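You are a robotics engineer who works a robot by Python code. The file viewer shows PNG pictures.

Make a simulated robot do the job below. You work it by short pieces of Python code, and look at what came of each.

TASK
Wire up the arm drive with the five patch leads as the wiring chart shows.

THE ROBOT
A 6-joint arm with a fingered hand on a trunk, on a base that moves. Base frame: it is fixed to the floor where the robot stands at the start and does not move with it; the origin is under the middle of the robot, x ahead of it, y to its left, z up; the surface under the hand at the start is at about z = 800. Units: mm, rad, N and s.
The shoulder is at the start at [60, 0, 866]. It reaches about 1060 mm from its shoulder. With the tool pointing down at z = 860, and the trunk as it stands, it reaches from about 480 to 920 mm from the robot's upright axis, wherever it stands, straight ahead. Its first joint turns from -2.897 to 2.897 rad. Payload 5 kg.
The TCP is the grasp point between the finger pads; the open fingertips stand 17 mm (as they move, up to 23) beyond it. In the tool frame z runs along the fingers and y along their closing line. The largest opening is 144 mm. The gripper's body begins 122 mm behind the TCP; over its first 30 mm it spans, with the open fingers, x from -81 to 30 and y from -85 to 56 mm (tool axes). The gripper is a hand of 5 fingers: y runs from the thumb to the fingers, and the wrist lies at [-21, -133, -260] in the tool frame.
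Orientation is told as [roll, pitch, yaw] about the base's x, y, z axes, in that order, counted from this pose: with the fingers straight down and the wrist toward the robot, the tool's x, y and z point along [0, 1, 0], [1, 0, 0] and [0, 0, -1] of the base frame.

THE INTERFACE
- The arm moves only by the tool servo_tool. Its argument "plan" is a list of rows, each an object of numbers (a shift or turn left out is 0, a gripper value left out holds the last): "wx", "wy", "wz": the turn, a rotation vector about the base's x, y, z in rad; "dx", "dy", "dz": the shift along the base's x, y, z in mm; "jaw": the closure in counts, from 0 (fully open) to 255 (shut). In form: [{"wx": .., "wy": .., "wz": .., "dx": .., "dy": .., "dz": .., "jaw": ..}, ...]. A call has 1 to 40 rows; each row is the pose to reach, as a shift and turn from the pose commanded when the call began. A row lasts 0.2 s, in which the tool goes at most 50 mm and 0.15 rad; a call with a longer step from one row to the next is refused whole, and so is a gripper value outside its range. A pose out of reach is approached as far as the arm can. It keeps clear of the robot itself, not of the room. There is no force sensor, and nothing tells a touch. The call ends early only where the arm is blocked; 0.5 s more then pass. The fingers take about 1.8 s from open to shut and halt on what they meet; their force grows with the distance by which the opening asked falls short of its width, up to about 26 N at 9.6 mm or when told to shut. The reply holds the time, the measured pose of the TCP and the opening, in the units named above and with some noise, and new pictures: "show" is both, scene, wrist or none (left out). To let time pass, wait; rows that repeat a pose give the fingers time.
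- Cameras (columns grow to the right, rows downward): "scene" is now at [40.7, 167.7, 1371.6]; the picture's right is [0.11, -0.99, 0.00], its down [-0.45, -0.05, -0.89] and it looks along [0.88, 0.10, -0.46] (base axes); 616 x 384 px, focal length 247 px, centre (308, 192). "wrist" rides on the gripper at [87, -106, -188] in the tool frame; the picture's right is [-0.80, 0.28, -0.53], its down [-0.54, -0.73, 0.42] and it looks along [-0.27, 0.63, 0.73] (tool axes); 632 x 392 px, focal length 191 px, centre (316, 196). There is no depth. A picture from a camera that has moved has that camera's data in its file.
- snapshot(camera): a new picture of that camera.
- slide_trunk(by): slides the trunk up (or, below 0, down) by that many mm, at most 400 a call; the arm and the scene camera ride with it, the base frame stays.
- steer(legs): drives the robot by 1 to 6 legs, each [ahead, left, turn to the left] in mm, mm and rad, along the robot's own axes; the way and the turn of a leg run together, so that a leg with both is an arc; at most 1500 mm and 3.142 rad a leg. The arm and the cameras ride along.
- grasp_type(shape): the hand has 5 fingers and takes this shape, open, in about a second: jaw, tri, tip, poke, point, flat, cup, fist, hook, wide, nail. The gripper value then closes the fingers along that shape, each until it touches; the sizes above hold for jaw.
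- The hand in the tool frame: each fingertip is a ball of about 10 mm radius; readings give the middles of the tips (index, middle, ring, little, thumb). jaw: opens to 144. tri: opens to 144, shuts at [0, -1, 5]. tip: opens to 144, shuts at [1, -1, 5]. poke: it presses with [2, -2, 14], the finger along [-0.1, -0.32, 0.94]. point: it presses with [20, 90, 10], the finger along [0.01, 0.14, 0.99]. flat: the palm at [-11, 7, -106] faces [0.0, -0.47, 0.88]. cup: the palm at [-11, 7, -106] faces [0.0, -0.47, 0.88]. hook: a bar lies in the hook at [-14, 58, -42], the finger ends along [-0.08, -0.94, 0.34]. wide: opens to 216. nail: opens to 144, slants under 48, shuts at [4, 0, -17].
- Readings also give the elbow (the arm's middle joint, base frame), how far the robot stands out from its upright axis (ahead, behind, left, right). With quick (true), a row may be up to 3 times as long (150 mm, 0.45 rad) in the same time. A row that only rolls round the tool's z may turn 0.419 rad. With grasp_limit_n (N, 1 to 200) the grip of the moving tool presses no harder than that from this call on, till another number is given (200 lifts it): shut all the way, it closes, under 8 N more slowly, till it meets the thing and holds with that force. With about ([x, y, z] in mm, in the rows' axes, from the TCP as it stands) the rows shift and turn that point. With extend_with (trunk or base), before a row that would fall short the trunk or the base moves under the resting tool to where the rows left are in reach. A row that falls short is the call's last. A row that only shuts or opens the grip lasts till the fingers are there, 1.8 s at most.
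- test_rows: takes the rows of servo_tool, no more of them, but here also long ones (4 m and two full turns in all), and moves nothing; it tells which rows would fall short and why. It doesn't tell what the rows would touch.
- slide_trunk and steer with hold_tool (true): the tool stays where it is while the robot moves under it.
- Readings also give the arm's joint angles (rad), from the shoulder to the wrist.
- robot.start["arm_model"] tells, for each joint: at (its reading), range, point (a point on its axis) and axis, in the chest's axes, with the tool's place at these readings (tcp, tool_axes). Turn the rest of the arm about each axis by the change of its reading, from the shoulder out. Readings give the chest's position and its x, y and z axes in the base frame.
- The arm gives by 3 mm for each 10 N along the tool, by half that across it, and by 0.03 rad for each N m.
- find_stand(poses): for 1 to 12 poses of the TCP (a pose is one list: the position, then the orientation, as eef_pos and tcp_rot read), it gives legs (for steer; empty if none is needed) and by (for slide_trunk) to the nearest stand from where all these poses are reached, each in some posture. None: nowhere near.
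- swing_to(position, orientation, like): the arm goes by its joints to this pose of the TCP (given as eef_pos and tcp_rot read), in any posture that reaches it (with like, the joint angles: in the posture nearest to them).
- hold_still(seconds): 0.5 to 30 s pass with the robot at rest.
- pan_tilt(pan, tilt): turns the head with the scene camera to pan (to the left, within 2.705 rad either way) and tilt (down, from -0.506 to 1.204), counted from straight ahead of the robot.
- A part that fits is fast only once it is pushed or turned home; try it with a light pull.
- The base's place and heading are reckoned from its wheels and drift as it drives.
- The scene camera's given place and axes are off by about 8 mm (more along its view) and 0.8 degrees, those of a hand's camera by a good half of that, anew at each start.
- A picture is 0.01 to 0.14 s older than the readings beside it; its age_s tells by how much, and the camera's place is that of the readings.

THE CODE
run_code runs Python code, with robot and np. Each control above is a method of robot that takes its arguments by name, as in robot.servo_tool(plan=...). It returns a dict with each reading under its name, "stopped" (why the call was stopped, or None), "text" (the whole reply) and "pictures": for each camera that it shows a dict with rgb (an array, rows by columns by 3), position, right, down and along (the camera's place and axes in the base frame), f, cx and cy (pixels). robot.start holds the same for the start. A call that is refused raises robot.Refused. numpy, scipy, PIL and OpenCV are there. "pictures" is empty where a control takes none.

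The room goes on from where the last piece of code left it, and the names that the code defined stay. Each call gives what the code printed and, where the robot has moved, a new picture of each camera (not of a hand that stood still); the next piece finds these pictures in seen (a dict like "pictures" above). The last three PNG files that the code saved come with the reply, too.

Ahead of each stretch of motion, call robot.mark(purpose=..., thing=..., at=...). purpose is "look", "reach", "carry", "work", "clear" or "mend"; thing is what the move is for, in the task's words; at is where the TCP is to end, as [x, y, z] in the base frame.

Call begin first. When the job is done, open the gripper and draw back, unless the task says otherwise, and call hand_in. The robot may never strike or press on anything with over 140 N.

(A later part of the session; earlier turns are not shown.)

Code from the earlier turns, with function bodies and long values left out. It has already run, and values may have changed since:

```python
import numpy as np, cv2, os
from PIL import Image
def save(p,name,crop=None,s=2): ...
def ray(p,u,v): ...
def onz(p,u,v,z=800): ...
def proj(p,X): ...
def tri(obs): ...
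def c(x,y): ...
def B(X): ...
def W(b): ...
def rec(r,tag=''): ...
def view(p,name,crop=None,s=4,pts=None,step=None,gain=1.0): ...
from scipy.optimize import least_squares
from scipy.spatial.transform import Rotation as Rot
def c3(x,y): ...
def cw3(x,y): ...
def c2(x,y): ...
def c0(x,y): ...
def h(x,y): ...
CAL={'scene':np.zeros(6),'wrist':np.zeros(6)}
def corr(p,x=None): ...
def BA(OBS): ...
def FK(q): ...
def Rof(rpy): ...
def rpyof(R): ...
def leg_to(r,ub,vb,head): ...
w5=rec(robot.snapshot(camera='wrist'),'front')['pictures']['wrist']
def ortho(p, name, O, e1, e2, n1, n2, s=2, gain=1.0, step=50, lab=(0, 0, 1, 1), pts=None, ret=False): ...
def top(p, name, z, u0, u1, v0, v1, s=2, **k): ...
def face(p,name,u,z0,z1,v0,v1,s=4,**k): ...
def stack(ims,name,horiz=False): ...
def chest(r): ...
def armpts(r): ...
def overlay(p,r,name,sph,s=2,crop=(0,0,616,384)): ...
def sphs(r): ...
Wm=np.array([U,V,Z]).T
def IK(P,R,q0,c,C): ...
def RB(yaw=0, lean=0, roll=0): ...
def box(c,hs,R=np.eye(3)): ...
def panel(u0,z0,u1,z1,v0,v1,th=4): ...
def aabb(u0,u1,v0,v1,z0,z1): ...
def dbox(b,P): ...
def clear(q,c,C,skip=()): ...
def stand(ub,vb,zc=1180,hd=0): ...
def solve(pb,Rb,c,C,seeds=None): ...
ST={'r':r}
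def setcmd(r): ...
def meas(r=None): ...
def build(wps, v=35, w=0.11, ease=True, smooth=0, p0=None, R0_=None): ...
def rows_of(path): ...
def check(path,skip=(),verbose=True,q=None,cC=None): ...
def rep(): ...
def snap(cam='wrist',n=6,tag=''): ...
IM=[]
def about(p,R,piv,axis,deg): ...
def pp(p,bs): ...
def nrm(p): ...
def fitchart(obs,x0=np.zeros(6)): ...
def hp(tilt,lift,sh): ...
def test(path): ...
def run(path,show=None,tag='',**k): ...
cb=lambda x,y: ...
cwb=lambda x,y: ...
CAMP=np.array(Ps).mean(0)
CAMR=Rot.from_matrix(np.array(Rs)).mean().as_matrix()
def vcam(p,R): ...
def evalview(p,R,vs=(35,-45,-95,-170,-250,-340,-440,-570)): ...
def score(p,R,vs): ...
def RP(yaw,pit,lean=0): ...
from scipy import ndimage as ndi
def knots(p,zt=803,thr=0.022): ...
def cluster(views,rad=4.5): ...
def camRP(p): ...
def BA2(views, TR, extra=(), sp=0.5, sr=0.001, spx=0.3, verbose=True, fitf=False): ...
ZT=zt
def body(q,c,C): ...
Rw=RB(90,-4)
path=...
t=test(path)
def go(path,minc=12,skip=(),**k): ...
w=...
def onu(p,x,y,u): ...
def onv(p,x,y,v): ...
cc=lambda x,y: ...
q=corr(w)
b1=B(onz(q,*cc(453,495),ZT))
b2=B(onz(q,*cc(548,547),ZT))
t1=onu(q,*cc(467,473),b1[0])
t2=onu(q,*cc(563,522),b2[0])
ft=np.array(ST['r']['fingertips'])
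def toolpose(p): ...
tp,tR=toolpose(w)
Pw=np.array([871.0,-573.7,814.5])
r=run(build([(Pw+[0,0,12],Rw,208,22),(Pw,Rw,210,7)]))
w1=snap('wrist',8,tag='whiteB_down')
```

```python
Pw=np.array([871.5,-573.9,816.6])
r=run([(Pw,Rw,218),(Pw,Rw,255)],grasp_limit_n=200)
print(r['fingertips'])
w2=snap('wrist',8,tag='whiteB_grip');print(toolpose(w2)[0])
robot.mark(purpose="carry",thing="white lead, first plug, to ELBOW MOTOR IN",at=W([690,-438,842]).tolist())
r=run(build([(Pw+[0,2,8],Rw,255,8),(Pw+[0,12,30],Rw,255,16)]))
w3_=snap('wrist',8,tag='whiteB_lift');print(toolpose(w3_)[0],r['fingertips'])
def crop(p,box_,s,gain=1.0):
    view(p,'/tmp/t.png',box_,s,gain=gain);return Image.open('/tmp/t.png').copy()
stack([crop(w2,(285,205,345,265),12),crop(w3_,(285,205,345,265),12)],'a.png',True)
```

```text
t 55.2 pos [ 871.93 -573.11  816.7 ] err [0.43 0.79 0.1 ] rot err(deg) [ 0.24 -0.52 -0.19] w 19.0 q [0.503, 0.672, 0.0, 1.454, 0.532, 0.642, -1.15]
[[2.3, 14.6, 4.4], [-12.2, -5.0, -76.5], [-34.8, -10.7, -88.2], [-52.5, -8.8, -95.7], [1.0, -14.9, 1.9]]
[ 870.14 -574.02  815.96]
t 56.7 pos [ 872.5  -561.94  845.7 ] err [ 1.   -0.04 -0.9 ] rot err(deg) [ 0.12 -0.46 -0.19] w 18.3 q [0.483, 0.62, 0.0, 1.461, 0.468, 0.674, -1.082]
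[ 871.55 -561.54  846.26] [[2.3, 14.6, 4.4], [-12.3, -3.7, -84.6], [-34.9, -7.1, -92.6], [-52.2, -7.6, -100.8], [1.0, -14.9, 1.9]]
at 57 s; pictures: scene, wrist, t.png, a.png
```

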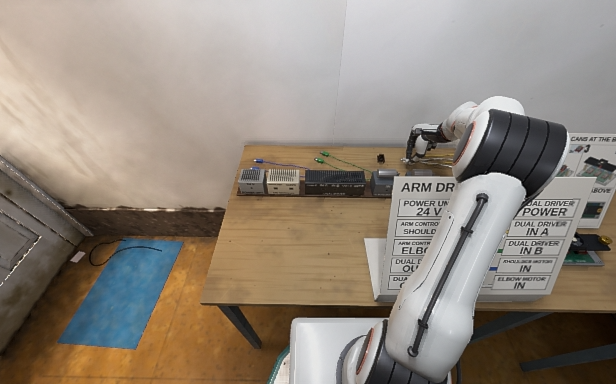

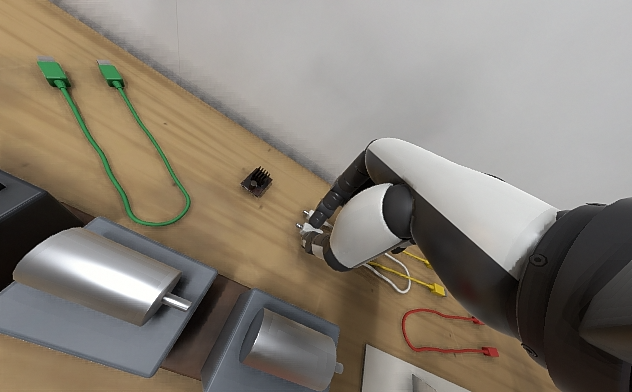

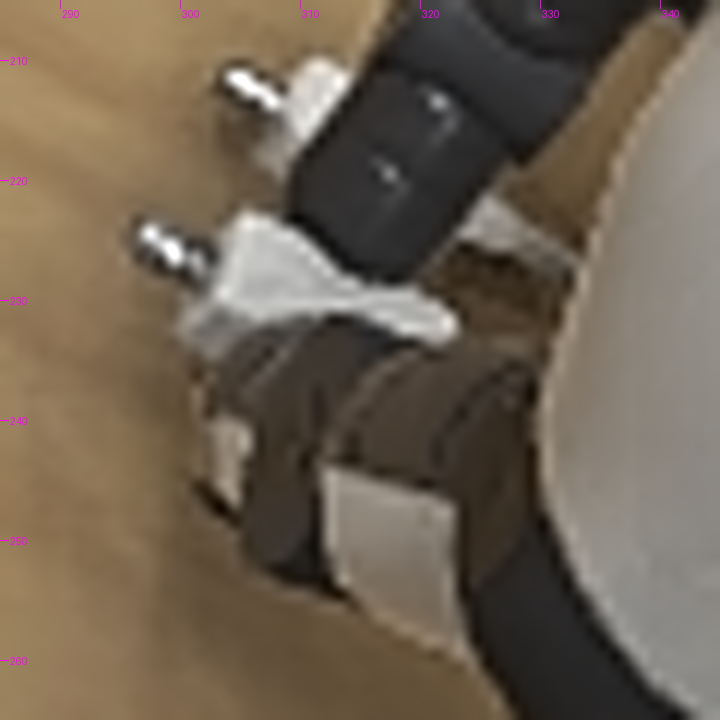

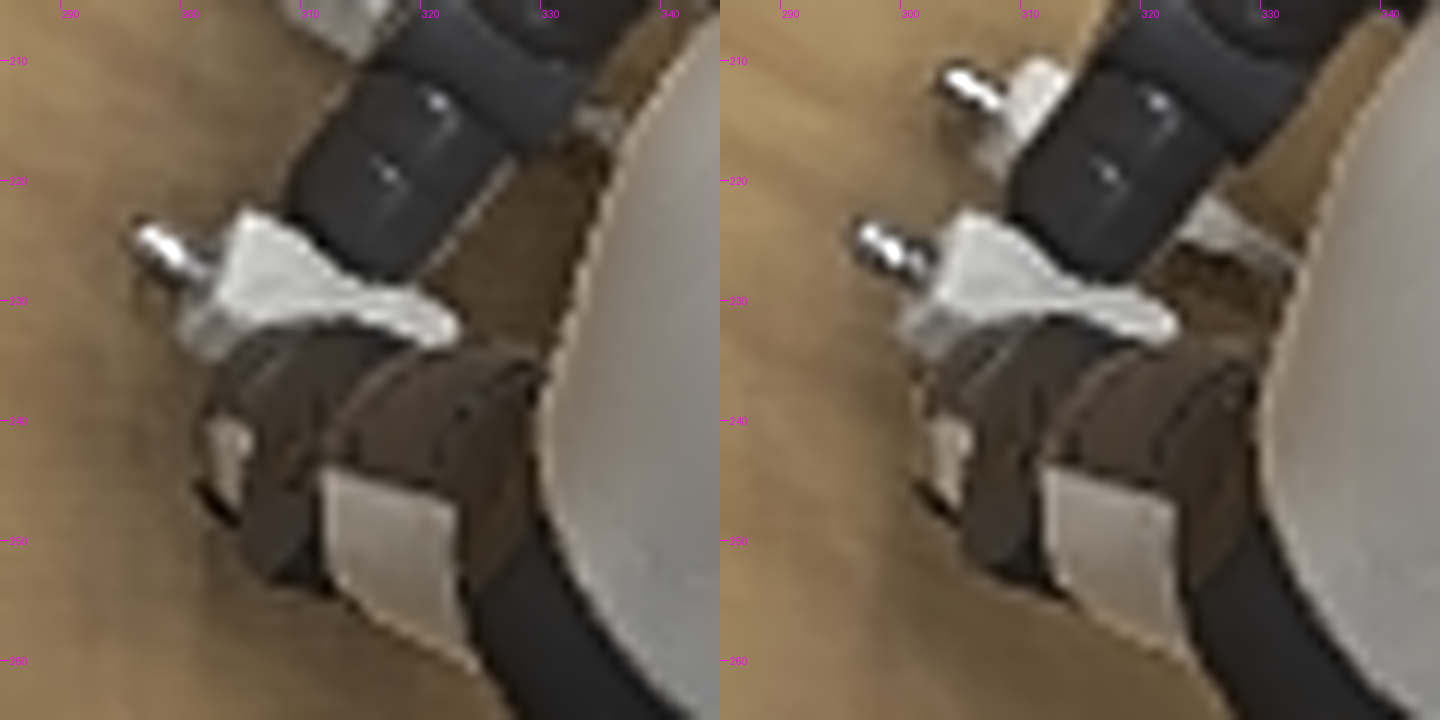

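```python
def crop(p,box_,s,gain=1.0,pts=None):
    import io
    b=io.BytesIO();b.name='x.png';view(p,b,box_,s,gain=gain,pts=pts);b.seek(0);return Image.open(b).copy()
WS=[w5]+[q for q in IM if q['cam']=='wrist']
for p in WS: p['kn']=knots(p,ZT)
print([(i,p['tag'],len(p['kn'])) for i,p in enumerate(WS)])
TR=cluster(WS,5);print(len(TR))
m,zt,d,X,e,vi,pi,sd=BA2(WS,TR,spx=0.2)
print(np.c_[np.degrees(d[:,:3]),d[:,3:]])
CAL['wrist']=m.copy();ZT=zt
stack([face(WS[i],None,719,795,880,90,-630,2,gain=1.5,step=20) for i in (0,4,5,6,7,8,9,11)],'a.png')
```

```text
[(0, 'front', 11), (1, 'prechart', 20), (2, 'grip', 18), (3, 'test', 20), (4, 'lift', 16), (5, 'set', 12), (6, 'set', 16), (7, 'set', 18), (8, 'set', 23), (9, 'over', 26), (10, 'driver', 9), (11, 'driver2', 9), (12, 'whiteB', 13), (13, 'whiteB_down', 12), (14, 'whiteB_grip', 16), (15, 'whiteB_lift', 13)]
37
mount deg [ 0.09  0.08 -0.31] +- [0.06 0.06 0.08] mm [ -0.18   5.55 -13.97] +- [0.91 1.59 1.46] zt 800.46+-1.27 df -0.00 rms 0.220 med 0.071
per view rms [0.34, 0.09, 0.17, 0.16, 0.49, 0.16, 0.15, 0.18, 0.1, 0.1, 0.25, 0.27, 0.17, 0.1, 0.06, 0.38]
[[-0.03 -0.02  0.05 -0.13  0.17  0.26]
 [ 0.02 -0.01 -0.05 -0.13 -0.02  0.23]
 [ 0.02  0.01  0.01 -0.04 -0.78 -0.78]
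 [-0.    0.01  0.02  0.37  0.12  0.09]
 [ 0.04  0.07 -0.03  0.74  0.35  0.02]
 [-0.01  0.01 -0.05 -0.25 -0.36 -0.26]
 [-0.12  0.01 -0.05 -0.36 -0.74  0.03]
 [ 0.05 -0.1  -0.05 -0.07  0.23  0.37]
 [ 0.02 -0.03  0.11  0.18  0.19  0.03]
 [-0.1   0.02  0.03 -0.05 -0.02 -0.56]
 [ 0.01  0.01  0.   -0.55  0.13  0.26]
 [ 0.    0.    0.06  0.45 -0.12 -0.18]
 [ 0.03 -0.22 -0.07 -0.19 -0.34 -0.04]
 [-0.03  0.05  0.01  0.26 -0.59 -0.7 ]
 [ 0.02  0.01  0.04  0.57  0.75  0.26]
 [-0.01 -0.   -0.02 -0.51  1.11  0.33]]
at 57 s; pictures: a.png
```

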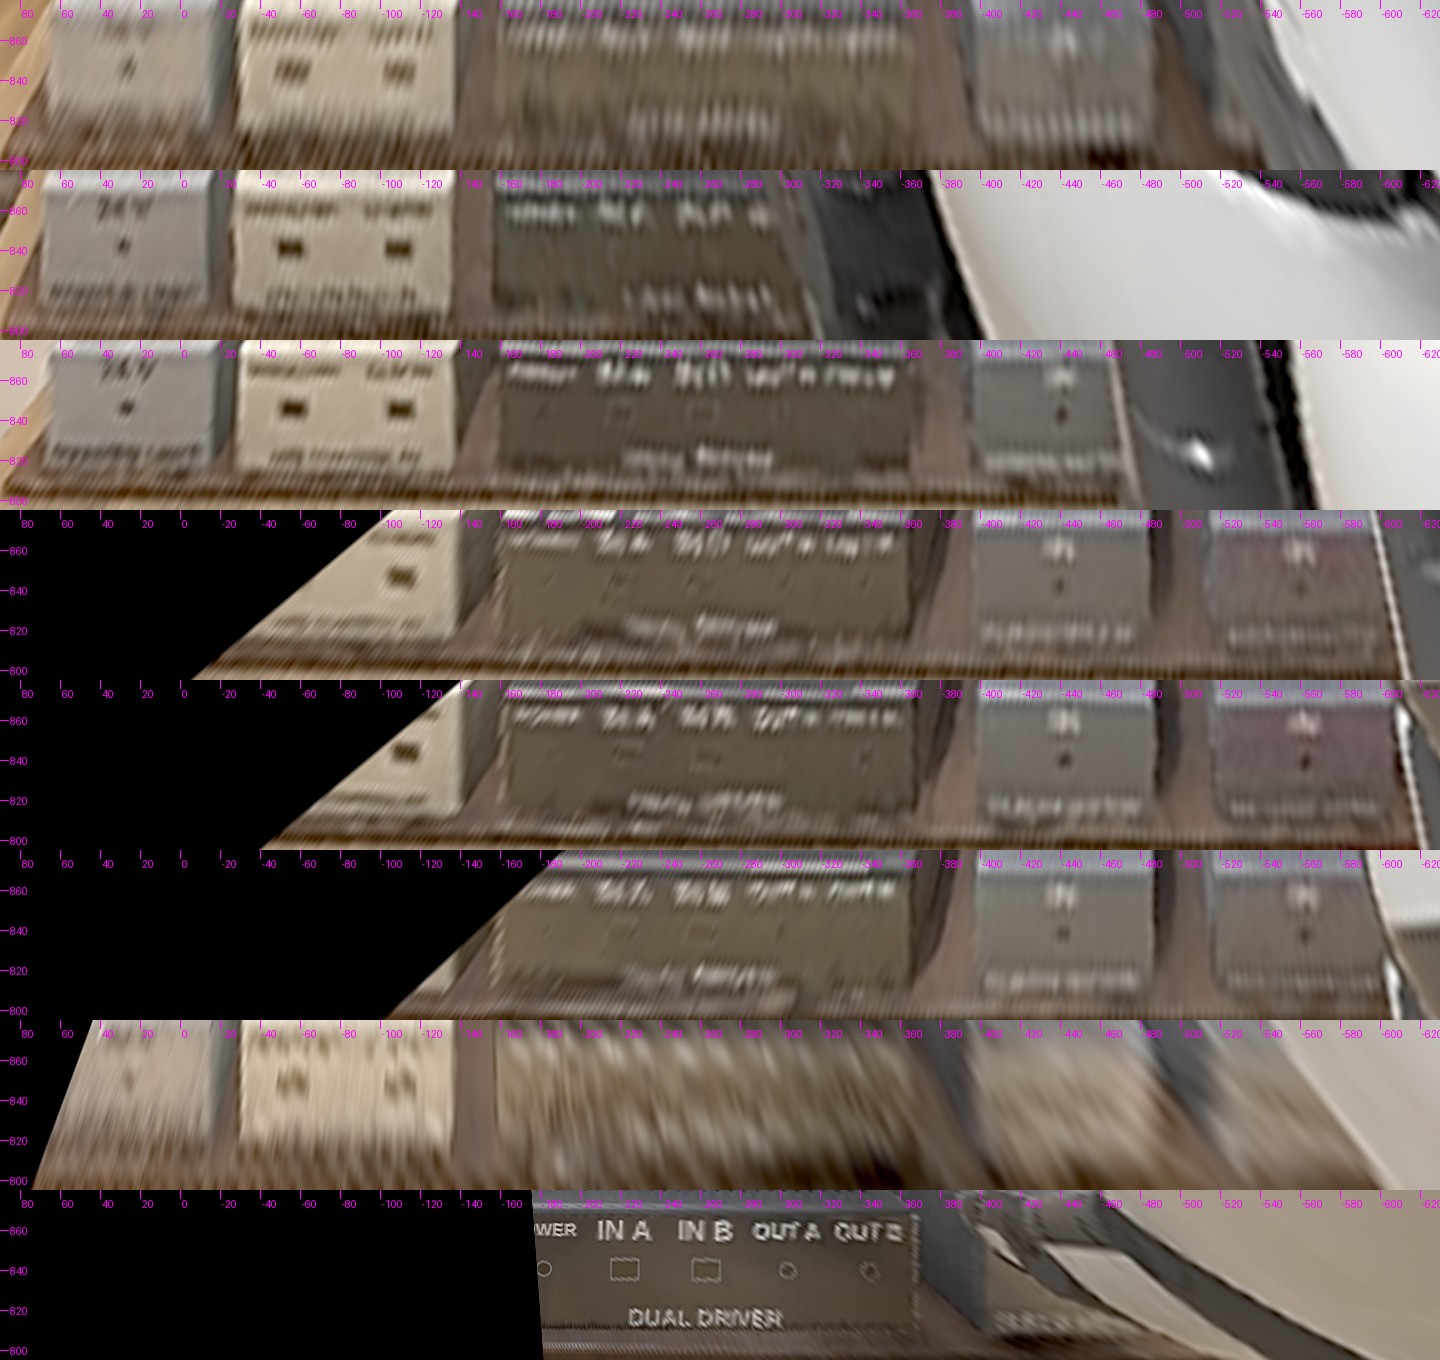

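```python
def setpose(p,m,d):
    R,P=camRP(p);Rn=R@Rot.from_rotvec(m[:3]).as_matrix()@Rot.from_rotvec(d[:3]).as_matrix();Pn=P+R@m[3:]+d[3:]
    Rw_=Wm@Rn
    p['fix']=dict(rgb=p['rgb'],position=W(Pn),right=Rw_[:,0],down=Rw_[:,1],along=Rw_[:,2],f=p['f'],cx=p['cx'],cy=p['cy'],cam='wrist',done=1,Rb=Rn,Pb=Pn)
_corr=corr
def corr(p,x=None):
    if 'done' in p: return p
    if 'fix' in p and x is None: return p['fix']
    return _corr(p,x)
m,zt,d,X,e,vi,pi,sd=BA2(WS,TR,spx=0.2,sp=0.7,sr=0.0015)
for p,di in zip(WS,d): setpose(p,m,di)
def centro(p,X,hv,hz,pol,it=4):
    X=np.array(X,float);s=3
    for _ in range(it):
        a=ortho(p,None,X+[0,hv,hz],[0,-1,0],[0,0,-1],2*hv,2*hz,s,ret=True).mean(2)
        if a.min()<=0: return None
        a=np.log(a+5);yy,xx=np.mgrid[:a.shape[0],:a.shape[1]];bd=(yy<2)|(yy>=a.shape[0]-2)|(xx<2)|(xx>=a.shape[1]-2)
        c=(a-np.median(a[bd]))*pol;c=ndi.gaussian_filter(c,1.0);wt=np.clip(c-0.25*c.max(),0,None)
        X=X+[0,hv-((wt*xx).sum()/wt.sum()+.5)/s,hz-((wt*yy).sum()/wt.sum()+.5)/s]
    return X,c.max()
FL_=dict(pw=((719,27,845),7,8,-1,[0,4,5]),cS=((719,-56,845),12,10,-1,[0,4,5,9]),cE=((719,-110,845),12,10,-1,[0,4,5,6,7,9]),
 mE=((719,-441,841),8,8,-1,[5,6,7,8]),mS=((719,-562,840),8,8,-1,[6,7,8]),
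 lE=((719,-441,860),12,8,1,[5,6,7,8]),lS=((719,-562,858),12,8,1,[6,7,8]),
 lIA=((719,-222,861),17,8,1,[4,5,6,7,8,10,11]),lIB=((719,-262,861),17,8,1,[4,5,6,7,8,10,11]),lOA=((719,-303,861),20,8,1,[5,6,7,8,10,11]),lOB=((719,-343,860),20,8,1,[5,6,7,8,10,11]),
 lDD=((719,-262,818),44,8,1,[5,6,7,8,10,11]))
EX={}
for k,(X0,hv,hz,pol,vs) in FL_.items():
    EX[k]=[];txt=''
    for i in vs:
        c=centro(WS[i],X0,hv,hz,pol)
        if c: EX[k].append((i,*proj(corr(WS[i]),W(c[0]))));txt+=' %d:%s'%(i,np.round(c[0][1:],1))
    Xt,er=tri([(corr(WS[o[0]]),o[1],o[2]) for o in EX[k]]);print(k,txt,'=>',B(Xt),np.abs(er).max())
```

```text
mount deg [ 0.1   0.09 -0.27] +- [0.07 0.07 0.1 ] mm [ -0.09   5.6  -13.86] +- [1.08 2.   1.84] zt 800.48+-1.61 df -0.00 rms 0.216 med 0.064
per view rms [0.33, 0.08, 0.16, 0.15, 0.49, 0.15, 0.14, 0.18, 0.1, 0.1, 0.24, 0.27, 0.16, 0.1, 0.05, 0.37]
pw  0:[ 25.5 847.2] 4:[ 27.4 845.1] 5:[ 26.2 845. ] => [720.59  28.21 842.11] 0.1
cS  0:[-56.6 845.2] 4:[-55.7 844. ] 5:[-56.9 844.5] 9:[-56.7 846.2] => [719.69 -55.88 842.95] 0.2
cE  0:[-109.9  844.1] 4:[-109.7  843.5] 5:[-110.3  844. ] 6:[-110.8  843.4] 9:[-110.9  844.4] => [ 719.33 -110.08  843.  ] 0.5
mE  5:[-441.4  841.7] 6:[-441.2  839.3] 7:[-441.1  839.5] 8:[-441.7  839.3] => [ 717.74 -441.43  842.37] 0.2
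mS  6:[-562.2  838.2] 7:[-561.5  838.4] 8:[-562.3  837.5] => [ 717.11 -561.32  841.83] 0.1
lE  5:[-441.1  860.9] 6:[-441.4  858.5] 7:[-441.3  859.2] 8:[-441.2  858.6] => [ 718.14 -441.33  860.94] 0.2
lS  6:[-561.8  857. ] 7:[-561.1  858. ] 8:[-561.9  857.7] => [ 717.36 -561.02  860.73] 0.1
lIA  4:[-219.4  862. ] 5:[-221.6  862.4] 6:[-221.1  861.4] 7:[-221.5  861.1] 8:[-221.   861.8] 10:[-221.4  860.6] 11:[-221.3  860.7] => [ 719.44 -220.86  860.64] 1.1
lIB  4:[-260.   861.9] 5:[-260.1  862.7] 6:[-260.3  861.2] 7:[-262.4  862. ] 8:[-262.3  860.7] 10:[-262.6  860.4] 11:[-262.7  860.5] => [ 718.86 -261.36  861.54] 1.1
lOA  5:[-300.2  861.4] 6:[-300.8  860.4] 7:[-299.4  861. ] 8:[-300.4  862.1] => [ 719.05 -300.2   861.13] 0.4
lOB  5:[-341.3  861.1] 6:[-340.4  859.8] 7:[-340.3  861. ] 8:[-342.1  862. ] 10:[-342.9  859.7] 11:[-342.7  859.7] => [ 718.41 -341.22  861.43] 0.5
lDD  5:[-264.4  819.3] 6:[-264.6  818.2] 7:[-267.   818.2] 8:[-269.1  819.7] 11:[-264.6  817.4] => [ 720.76 -265.13  815.17] 0.8
at 57 s; pictures: none, as the robot has not moved
```

```python
def uface(v): return FACE[0]+FACE[1]*v
FACE=[719.8,0.0046]
def ringfit(p,X,shape,dims,pol=1):
    X=np.array(X,float);s=6;hv,hz=11,9
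    a=ortho(p,None,X+[0,hv,hz],[-FACE[1],-1,0],[0,0,-1],2*hv,2*hz,s,ret=True).mean(2)
    ok=ndi.binary_erosion(a>0,iterations=6,border_value=1)
    a=np.log(a+5);yy,xx=np.mgrid[:a.shape[0],:a.shape[1]];vv=hv-(xx+.5)/s;zz=hz-(yy+.5)/s
    def res(x):
        dv,dz=vv-x[0],zz-x[1]
        dd=np.hypot(dv,dz)-x[2] if shape=='o' else np.maximum(np.abs(dv)-x[2],np.abs(dz)-x[3])
        A=np.c_[np.exp(-dd[ok]**2/2/0.7**2),1/(1+np.exp(np.clip(dd[ok]/0.4,-30,30))),np.ones(ok.sum()),vv[ok],zz[ok]]
        co=np.linalg.lstsq(A,a[ok],rcond=None)[0];return np.r_[A@co-a[ok],0.01*(x[3]-dims[1])]
    s_=least_squares(res,np.r_[0,0,dims]);return X+[0,s_.x[0],s_.x[1]],s_.x[2:]
for k,(v,sh_,dm) in dict(POWER=(-182,'o',(3.7,0)),INA=(-222,'r',(7,5)),INB=(-262.5,'r',(7,5)),OUTA=(-303.5,'o',(3.7,0)),OUTB=(-344,'o',(3.7,0))).items():
    EX[k]=[]
    for i in (10,11):
        Xs,dm2=ringfit(WS[i],(uface(v),v,841),sh_,dm);print(k,Xs,dm2);EX[k].append((i,*proj(corr(WS[i]),W(Xs))))
face(WS[11],'a.png',718.6,805,875,-170,-370,7,gain=1.6,step=10)
```

```text
code50:8: RuntimeWarning: invalid value encountered in log
  a=np.log(a+5);yy,xx=np.mgrid[:a.shape[0],:a.shape[1]];vv=hv-(xx+.5)/s;zz=hz-(yy+.5)/s
POWER [ 718.96 -182.25  841.84] [3.45 0.  ]
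POWER [ 718.96 -182.15  841.97] [3.43 0.  ]
INA [ 718.78 -222.33  841.71] [6.76 4.81]
INA [ 718.78 -222.27  841.83] [6.78 4.81]
INB [ 718.59 -262.48  841.54] [6.69 4.76]
INB [ 718.59 -262.47  841.65] [6.7  4.77]
OUTA [ 718.4  -302.66  841.43] [3.33 0.  ]
OUTA [ 718.4  -302.72  841.52] [3.34 0.  ]
OUTB [ 718.22 -343.09  841.11] [3.43 0.  ]
OUTB [ 718.22 -343.07  841.21] [3.36 0.  ]
at 57 s; pictures: a.png
```

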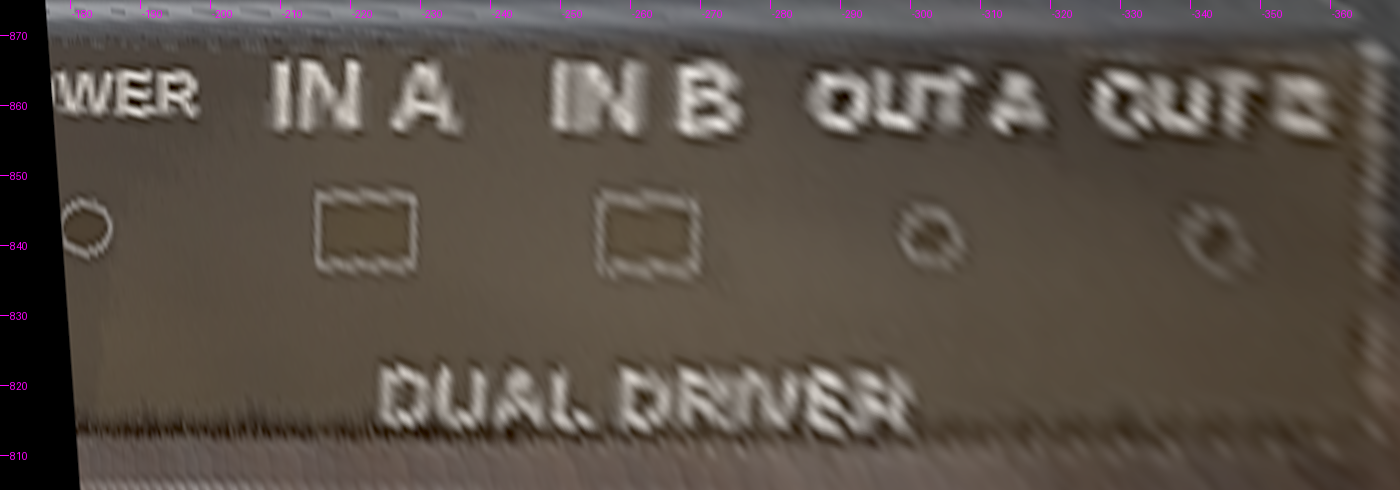

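```python
from scipy.spatial import ConvexHull
PLUG={'barrel':dict(L=26,W=12,H=12,nl=9.5,nr=2.7),'rect':dict(L=26,W=16,H=13,nl=12,nw=12,nh=8)}
def plugparts(D):
    # plug frame: origin centre of body front, x toward the tip, z up
    def boxf(x0,x1,w,h):
        c=lambda a,b,d:np.array([x1 if a else x0,w/2*(2*b-1),h/2*(2*d-1)])
        return [(np.array([0,0,1.]),[c(0,0,1),c(1,0,1),c(1,1,1),c(0,1,1)]),(np.array([0,0,-1.]),[c(0,0,0),c(1,0,0),c(1,1,0),c(0,1,0)]),
                (np.array([0,1.,0]),[c(0,1,0),c(1,1,0),c(1,1,1),c(0,1,1)]),(np.array([0,-1.,0]),[c(0,0,0),c(1,0,0),c(1,0,1),c(0,0,1)]),
                (np.array([1.,0,0]),[c(1,0,0),c(1,1,0),c(1,1,1),c(1,0,1)]),(np.array([-1.,0,0]),[c(0,0,0),c(0,1,0),c(0,1,1),c(0,0,1)])]
    body_=boxf(-D['L'],0,D['W'],D['H']);t=np.linspace(0,2*np.pi,16,endpoint=False)
    ring=lambda x,r:np.c_[np.full(16,x),r*np.cos(t),r*np.sin(t)]
    boot=[(None,np.vstack([ring(-D['L'],3.3),ring(-D['L']-12,2.3)]))]
    if 'nr' in D: nose=[(None,np.vstack([ring(0,D['nr']),ring(D['nl']-1.5,D['nr']),ring(D['nl'],D['nr']-1.2)]))]
    else: nose=boxf(0,D['nl'],D['nw'],D['nh'])
    return boot,body_,nose
def render(Rc,Pc,Rp,Pp,D,bx,ss=10):
    # camera (Rc,Pc), plug (Rp,Pp) in one frame; returns label image
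    x0,y0,x1,y1=bx;lab=np.zeros(((y1-y0)*ss,(x1-x0)*ss),np.uint8);boot,body_,nose=plugparts(D)
    cl=Rp.T@(Pc-Pp);parts=[(boot,20),(body_,1),(nose,10)]
    if cl[0]<0: parts=[parts[2],parts[1],parts[0]] if cl[0]<-D['L'] else [parts[2],parts[0],parts[1]]
    for fs,b in parts:
        for i,(n,pts) in enumerate(fs):
            pts=np.array(pts)
            if n is not None and n@(cl-pts[0])<=0: continue
            c=((pts@Rp.T+Pp)-Pc)@Rc;uv=(191.2*c[:,:2]/c[:,2:]+[316-x0,196-y0])*ss-.5
            if n is None: uv=uv[ConvexHull(uv).vertices]
            cv2.fillPoly(lab,[np.round(uv*16).astype(np.int32)],b+i,shift=4)
    return lab
def fitplug(img,posefn,x0,steps,D,bx,maskpolys=(),prior=None,ss=10,Dfn=None,show=None,nosew=0.25):
    x0_,y0_,x1_,y1_=bx;I=np.sqrt(np.clip(img[y0_:y1_,x0_:x1_].astype(np.float32),0,None))*16;hh,ww=I.shape[:2]
    mk=np.ones((hh*8,ww*8),np.uint8)
    for pl in maskpolys: cv2.fillPoly(mk,[np.round((np.array(pl)-[x0_,y0_])*8).astype(np.int32)],0)
    mk=cv2.resize(mk.astype(np.float32),(ww,hh),interpolation=cv2.INTER_AREA)>0.99;mk=ndi.binary_erosion(mk,border_value=1)
    yy,xx=np.mgrid[:hh,:ww];xx=(xx-ww/2)/ww;yy=(yy-hh/2)/hh
    def cover(x):
        lab=render(*posefn(x),Dfn(x) if Dfn else D,bx,ss);return lab
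    x=np.array(x0,float);steps=np.array(steps,float);Wt=None
    def model(x,labs,Wt):
        lab=cover(x);cv_=[ndi.gaussian_filter(cv2.resize((lab==l).astype(np.float32),(ww,hh),interpolation=cv2.INTER_AREA),0.45) for l in labs]
        bg=1-sum(cv_);sm=ndi.gaussian_filter(1-bg,2.0)
        A=np.stack(cv_+[bg,bg*xx,bg*yy,bg*xx*yy,bg*xx*xx,bg*yy*yy,bg*sm]+[ndi.laplace(ndi.gaussian_filter(c,0.8)) for c in cv_],-1)
        Aw=A.reshape(-1,A.shape[-1])*Wt.reshape(-1,1);b=I.reshape(-1,3)*Wt.reshape(-1,1)
        co=np.linalg.solve(Aw.T@Aw+1e-3*np.eye(Aw.shape[1]),Aw.T@b);return (Aw@co-b).ravel(),A@co
    for it in range(14):
        lab=cover(x);labs=[l for l in np.unique(lab) if l>0 and (lab==l).sum()>ss*ss*0.7]
        cov=cv2.resize((lab>0).astype(np.float32),(ww,hh),interpolation=cv2.INTER_AREA)
        ns=cv2.resize(((lab>=10)&(lab<20)).astype(np.float32),(ww,hh),interpolation=cv2.INTER_AREA)
        Wt=(mk&ndi.binary_dilation(cov>0.05,iterations=3))*np.where(ndi.binary_dilation(ns>0.3),nosew,1.0)
        r0,M=model(x,labs,Wt);rr=np.linalg.norm(r0.reshape(hh,ww,3),axis=2);Wt=Wt/np.sqrt(1+(rr/18)**2);r0,M=model(x,labs,Wt)
        J=np.array([(model(x+np.eye(len(x))[k]*steps[k],labs,Wt)[0]-model(x-np.eye(len(x))[k]*steps[k],labs,Wt)[0])/(2*steps[k]) for k in range(len(x))]).T
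        sg=max(np.sqrt((r0**2).sum()/max((Wt>0).sum()*3,1)),1)*2.5
        H=J.T@J/sg**2;g=J.T@r0/sg**2
        if prior is not None: H=H+np.diag(1/np.array(prior[1],float)**2);g=g+(x-prior[0])/np.array(prior[1],float)**2
        dx=-np.linalg.solve(H+1e-9*np.eye(len(x)),g);dx/=max(1,np.abs(dx/steps).max()/3);x=x+dx
        if np.abs(dx/steps).max()<0.05: break
    sd=np.sqrt(np.diag(np.linalg.inv(H)))
    if show is not None:
        k=12;up=lambda a:cv2.resize(np.clip((np.clip(a,0,None)/16)**2,0,255).astype(np.uint8),None,fx=k,fy=k,interpolation=cv2.INTER_CUBIC)
        a=up(I);lab=render(*posefn(x),Dfn(x) if Dfn else D,bx,k);ed=(lab!=np.roll(lab,1,0))|(lab!=np.roll(lab,1,1));a2=a.copy();a2[ed]=[255,0,255]
        show.append(Image.fromarray(np.hstack([a,a2,up(np.where(Wt[...,None]>0,M,I*0.5))])))
    return x,sd,sg/2.5
def Rplug(yaw,pitch=0,roll=0): return Rot.from_euler('ZYX',[yaw,pitch,roll],degrees=True).as_matrix()
sh_=[]
# dimensions from the open-finger view
q=corr(WS[13]);thumb=[(297,246),(303,239),(310,237.5),(320,238.5),(332,237),(335,270),(297,270)];index=[(310,216),(312,222),(317,225),(323,223),(330,210),(315,205)]
Dfn=lambda x:dict(L=x[3],W=x[4],H=x[5],nl=x[6],nr=2.7)
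x,sd,e=fitplug(WS[13]['rgb'],lambda x:(q['Rb'],q['Pb'],Rplug(x[2]),np.array([x[0],x[1],zt+x[5]/2])),[870.3,-558.7,90,26,12,12,9.5],[.25,.25,1,.3,.3,.3,.3],None,(288,215,330,248),[thumb,index],Dfn=Dfn,show=sh_);print(x,sd,e)
q=corr(WS[12])
x,sd,e=fitplug(WS[12]['rgb'],lambda x:(q['Rb'],q['Pb'],Rplug(x[2]),np.array([x[0],x[1],zt+x[5]/2])),[917.5,-557,90,26,12,12,9.5],[.25,.25,1,.3,.3,.3,.3],None,(284,205,326,238),[[(311,213),(313,220),(318,223),(326,220),(326,200),(315,200)]],Dfn=Dfn,show=sh_);print(x,sd,e)
stack(sh_,'a.png')
```

```text
[ 870.04 -558.51   91.73   27.82   12.84   10.31    8.64] [0.13 0.15 0.24 0.14 0.09 0.27 0.9 ] 4.722742470644668
[ 918.08 -556.96   92.     27.43   12.97    9.53   20.94] [0.15 0.19 0.28 0.24 0.12 0.2  1.44] 5.149073753672985
at 57 s; pictures: a.png
```

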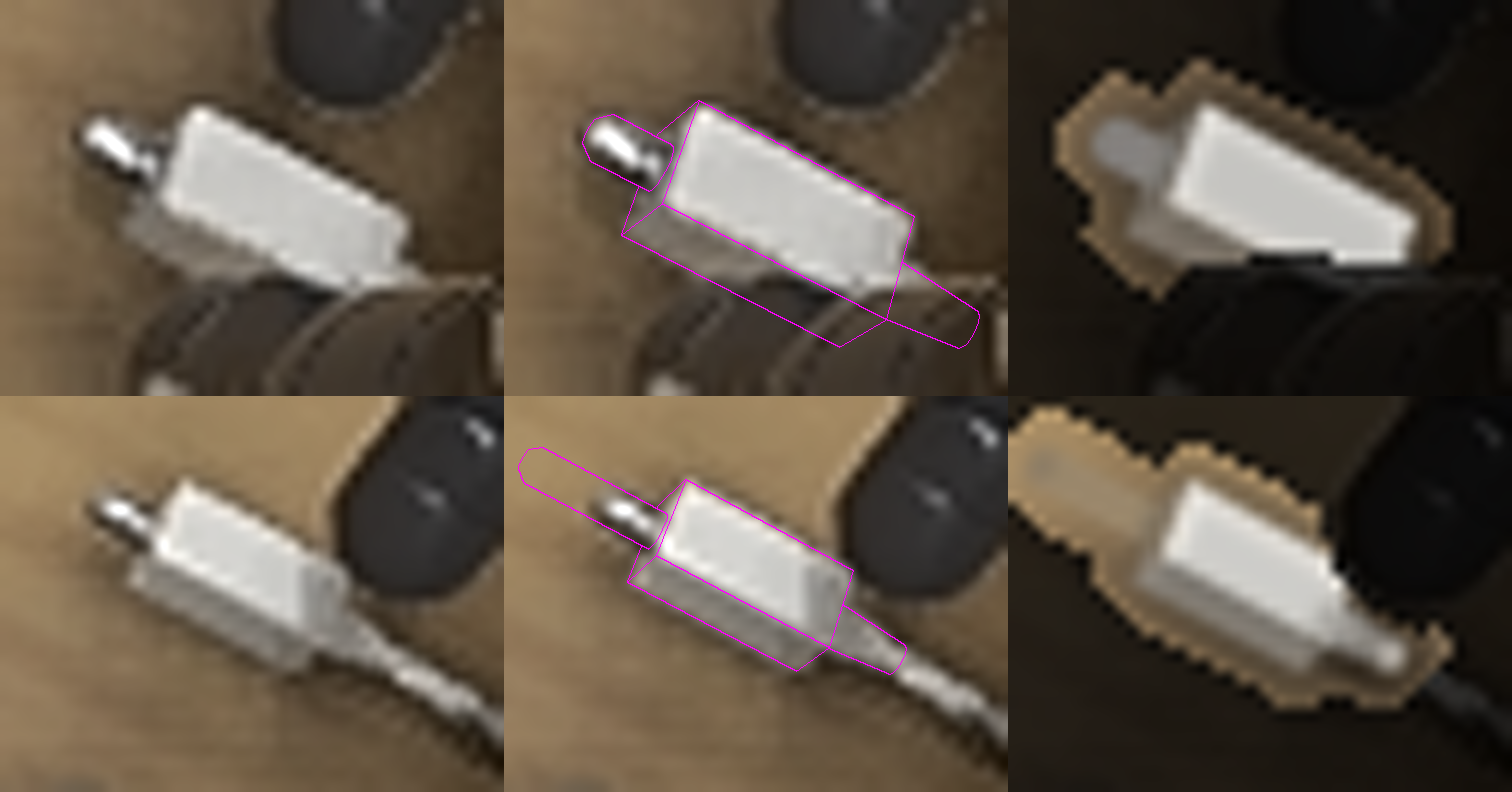

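```python
PLUG['barrel']=dict(L=27.8,W=12.85,H=10.3,nl=9.3,nr=2.7)
def camtool(p):
    # tool pose (bench frame) implied by the solved camera pose
    q=corr(p)
    if 'Rb' not in q: R,P=camRP(q)
    else: R,P=q['Rb'],q['Pb']
    Rc,Pc=mount();Rt=R@Rc.T;return P-Rt@Pc,Rt
def mount():
    m=CAL['wrist'];return CAMR@Rot.from_rotvec(m[:3]).as_matrix(),CAMP+CAMR@m[3:]
CAL['wrist']=m.copy();ZT=zt
FM=[[(309,221),(310.5,225),(313.5,228.5),(318,228.5),(322,225),(330,215),(320,200),(312,213)],[(300.5,239),(303.5,234.5),(308,231.8),(313,231.3),(318,233),(323,234),(332,233),(335,270),(298,255)]]
BX=(288,213,330,246)
sh_=[];q=corr(WS[14]);D=PLUG['barrel']
x0=np.array([870.3,-558.7,ZT+5.6,90,0,0])
x,sd,e=fitplug(WS[14]['rgb'],lambda x:(q['Rb'],q['Pb'],Rplug(*x[3:]),x[:3]),x0,[.25,.25,.25,1,1,2],D,BX,FM,prior=(x0,[5,5,0.3,10,1,6]),show=sh_);print(x,sd,e)
tp,tR=camtool(WS[14]);print('tool',tp)
HP=tR.T@(x[:3]-tp);HR=tR.T@Rplug(*x[3:]);print('in tool: front',HP,'axis',HR[:,0],'up',HR[:,2],'tip',HP+HR[:,0]*9.3,'centre at pinch',HP-HR[:,0]*14)
def inhand(p,HP,HR,D,show=None,mask=None,bx=None,sig=(3,0.3,3,8,10,5)):
    Rc,Pc=mount();c0=HP-HR[:,0]*13
    def pf(x):
        R=HR@Rplug(*x[3:]);return Rc,Pc,R,c0+x[:3]+R[:,0]*13
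    x,sd,e=fitplug(p['rgb'],pf,np.zeros(6),[.25,.25,.25,1,1,2],D,bx or BX,mask or FM,prior=(np.zeros(6),sig),show=show)
    _,_,R,P=pf(x);print('inhand d',x,'sd',sd,'e %.1f'%e,'tip',P+R[:,0]*D['nl']);return P,R
inhand(WS[15],HP,HR,D,sh_)
stack(sh_,'a.png')
```

```text
[ 872.85 -559.16  806.03   92.79    0.62    3.32] [0.17 0.11 0.29 0.43 0.5  1.19] 4.414218492471195
tool [ 870.78 -573.22  816.25]
in tool: front [13.29  1.95 11.23] axis [ 1.   -0.05  0.08] up [ 0.09  0.06 -0.99] tip [22.54  1.46 12.  ] centre at pinch [-0.65  2.67 10.07]
inhand d [-0.52  0.19  0.02 -1.58  1.93  0.48] sd [0.17 0.23 0.39 0.72 0.94 0.93] e 4.4 tip [21.97  2.22 12.81]
at 57 s; pictures: a.png
```

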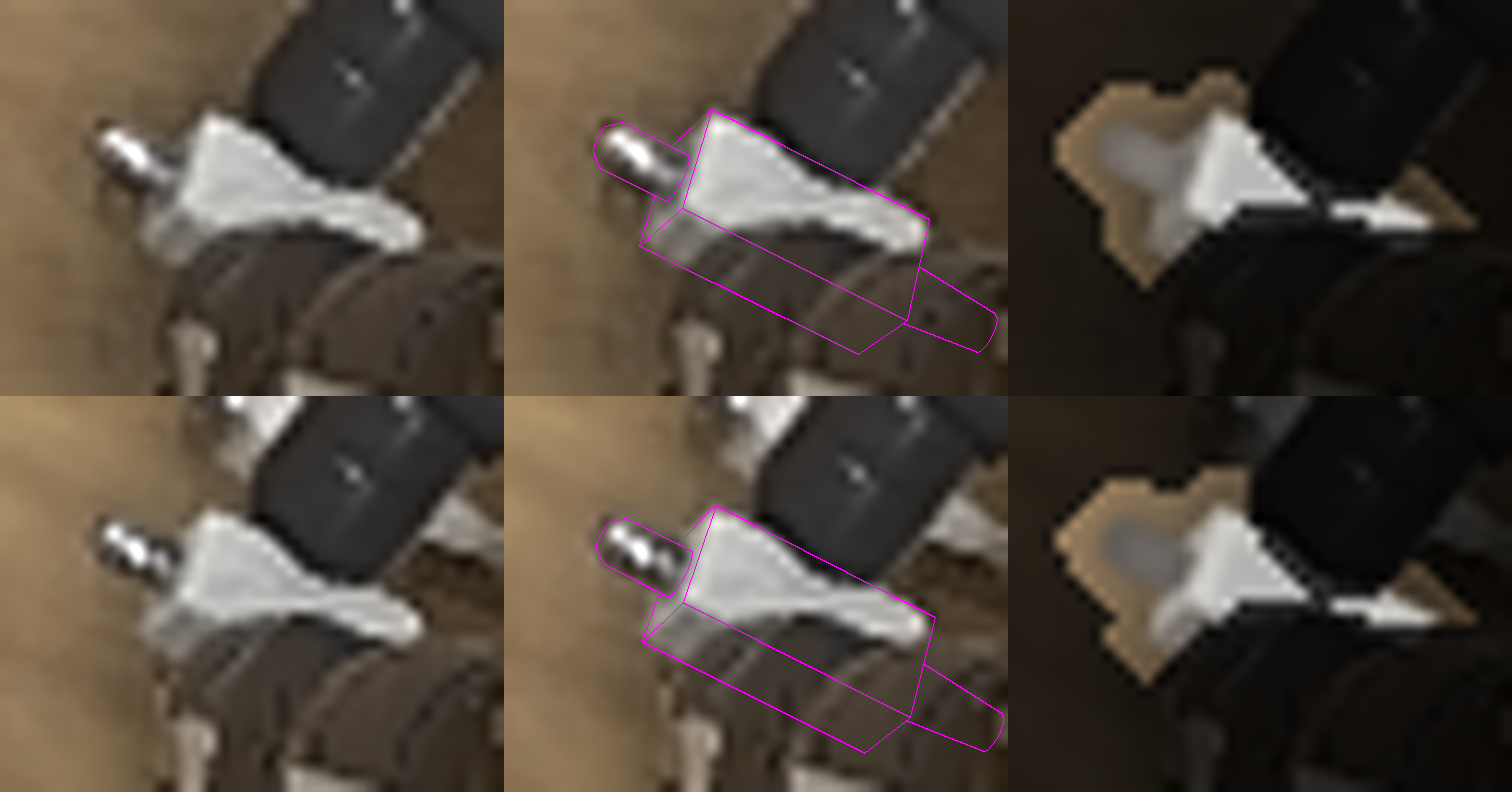

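```python
def facep(p,z0,z1,v0,v1,s,**k): return ortho(p,None,[uface(v0),v0,z1],[-FACE[1],-1,0],[0,0,-1],v0-v1,z1-z0,s,lab=(v0,z1,-1,-1),**k)
a=[facep(WS[i],805,875,-390,-615,6,ret=True) for i in (6,7,8)];a=np.mean([x/x.mean()*110 for x in a],0)
b=facep(WS[11],805,875,-390,-615,6,ret=True)
c_=facep(WS[7],805,875,-390,-615,6,ret=True)
st=lambda a:Image.fromarray(np.clip((a-np.percentile(a,5))*3,0,255).astype(np.uint8))
stack([st(a),st(b),st(c_)],'a.png')
```

```text
at 57 s; pictures: a.png
```

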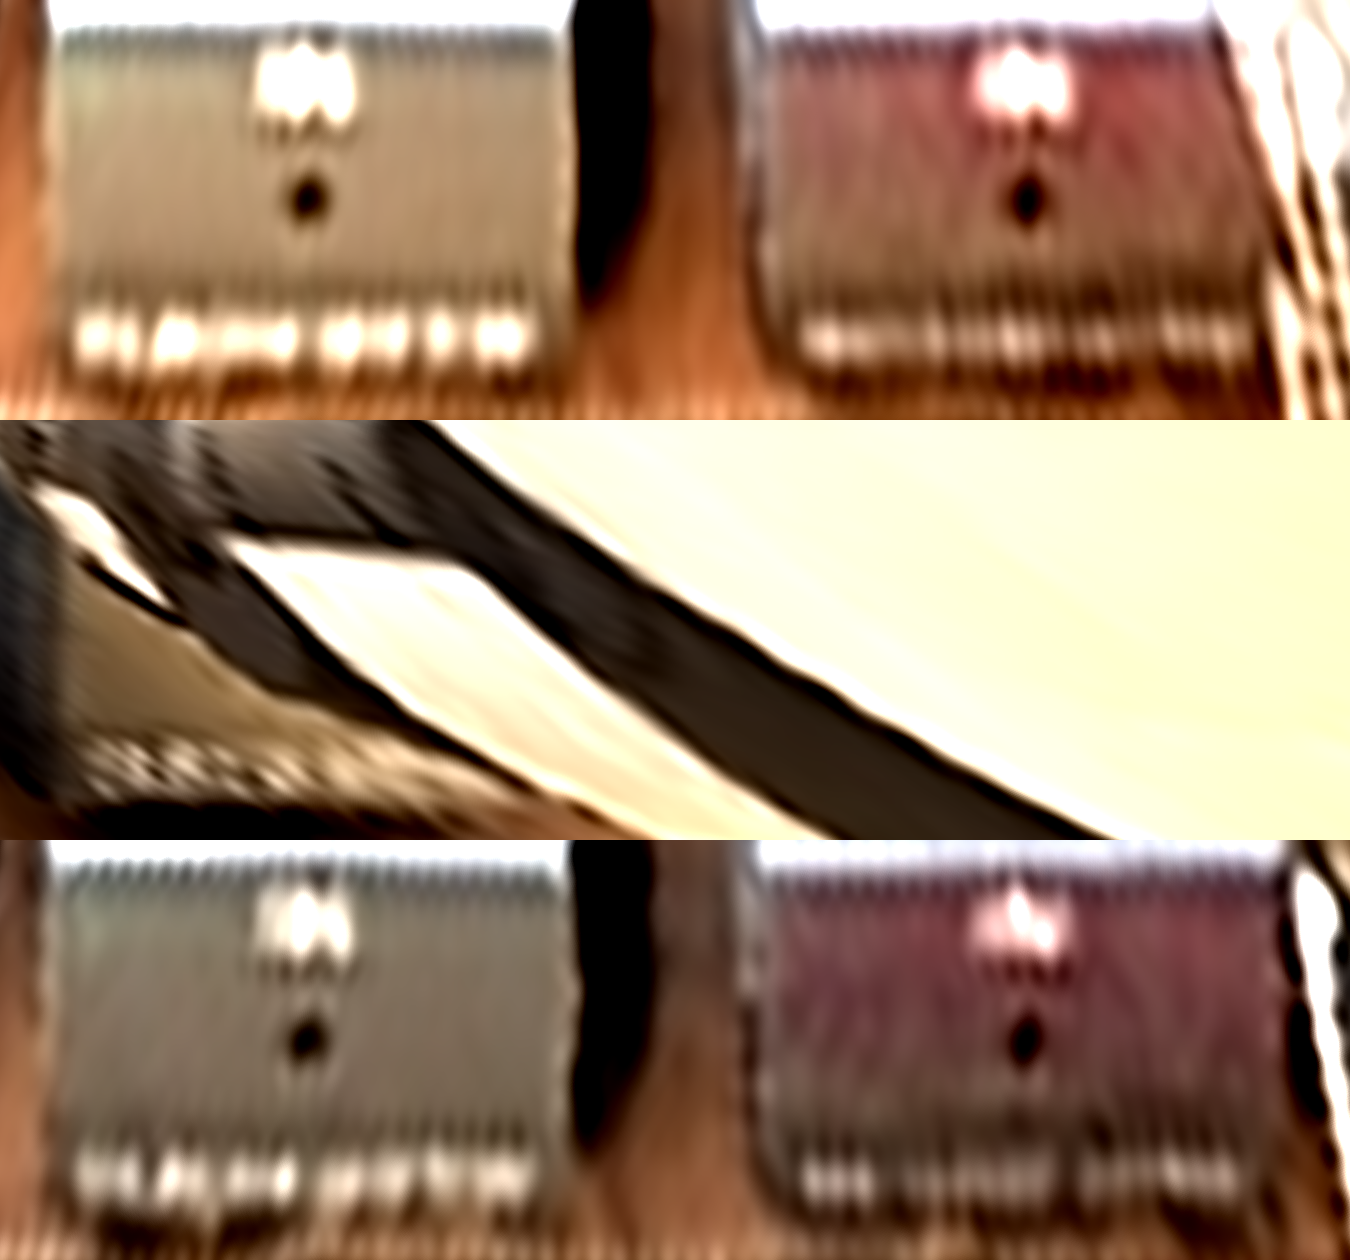

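```python
SOCK=dict(pw=28.0,cS=-56.0,cE=-110.1,POWER=-182.3,INA=-222.3,INB=-262.3,OUTA=-302.3,OUTB=-342.3,mE=-441.4,mS=-561.5);ZS=842.2
def sock(k): return np.array([uface(SOCK[k]),SOCK[k],ZS])
NRM=np.array([1,-FACE[1],0]);NRM/=np.linalg.norm(NRM)
def toolR(HR,keeproll=False):
    Rt=Rplug(-np.degrees(FACE[1]))@HR.T
    if not keeproll:  # round pin: keep the pinch line level
        y=Rt[:,1];Rt=Rot.from_rotvec(NRM*np.arcsin(y[2])).as_matrix()@Rt
    return Rt
def toolP(k,gap,Rt,HP,HR,D): return sock(k)-NRM*gap-Rt@(HP+HR[:,0]*D['nl'])
Ri=toolR(HR);print(Ri.T);Ph=toolP('mE',22,Ri,HP,HR,D);print(Ph)
path=build([(np.array([858,-530,895]),RB(80,-4)),(np.array([790,-475,935]),RB(52,-4)),(np.array([700,-447,930]),RB(18,-4)),(Ph+[-3,0,45],Ri),(Ph,Ri,None,18)],v=30,smooth=1)
if go(path,12):
    w=snap('wrist',8,tag='whiteB_hover');s_=snap('scene',4)
    view(w,'a.png',(200,130,420,320),6,gain=1.2);view(s_,'b.png',(300,110,500,240),6,gain=1.2)
```

```text
[[ 0.99 -0.06  0.08]
 [-0.06 -1.    0.  ]
 [ 0.08 -0.   -1.  ]]
[ 672.43 -438.51  852.29]
rows 20 maxdq 0.30 qend [-0.03  0.2   0.    2.07 -1.12  1.2   1.84] bad [] {'mot': (32, 'hand', 19), 'motc': (37, 'hand', 4), 'chart2': (60, 'wrist', 0), 'wall': (64, 'hand', 0), 'chart': (39, 'fore', 19), 'tray': (47, 'hand', 19), 'dev': (46, 'hand', 19)}
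t 61.7 pos [ 672.03 -438.83  850.9 ] err [-0.4  -0.32 -1.39] rot err(deg) [-0.53 -0.27 -0.18] w 18.6 q [-0.033, 0.201, 0.0, 2.073, -1.129, 1.204, 1.854]
at 62 s; pictures: scene, wrist, a.png, b.png
```

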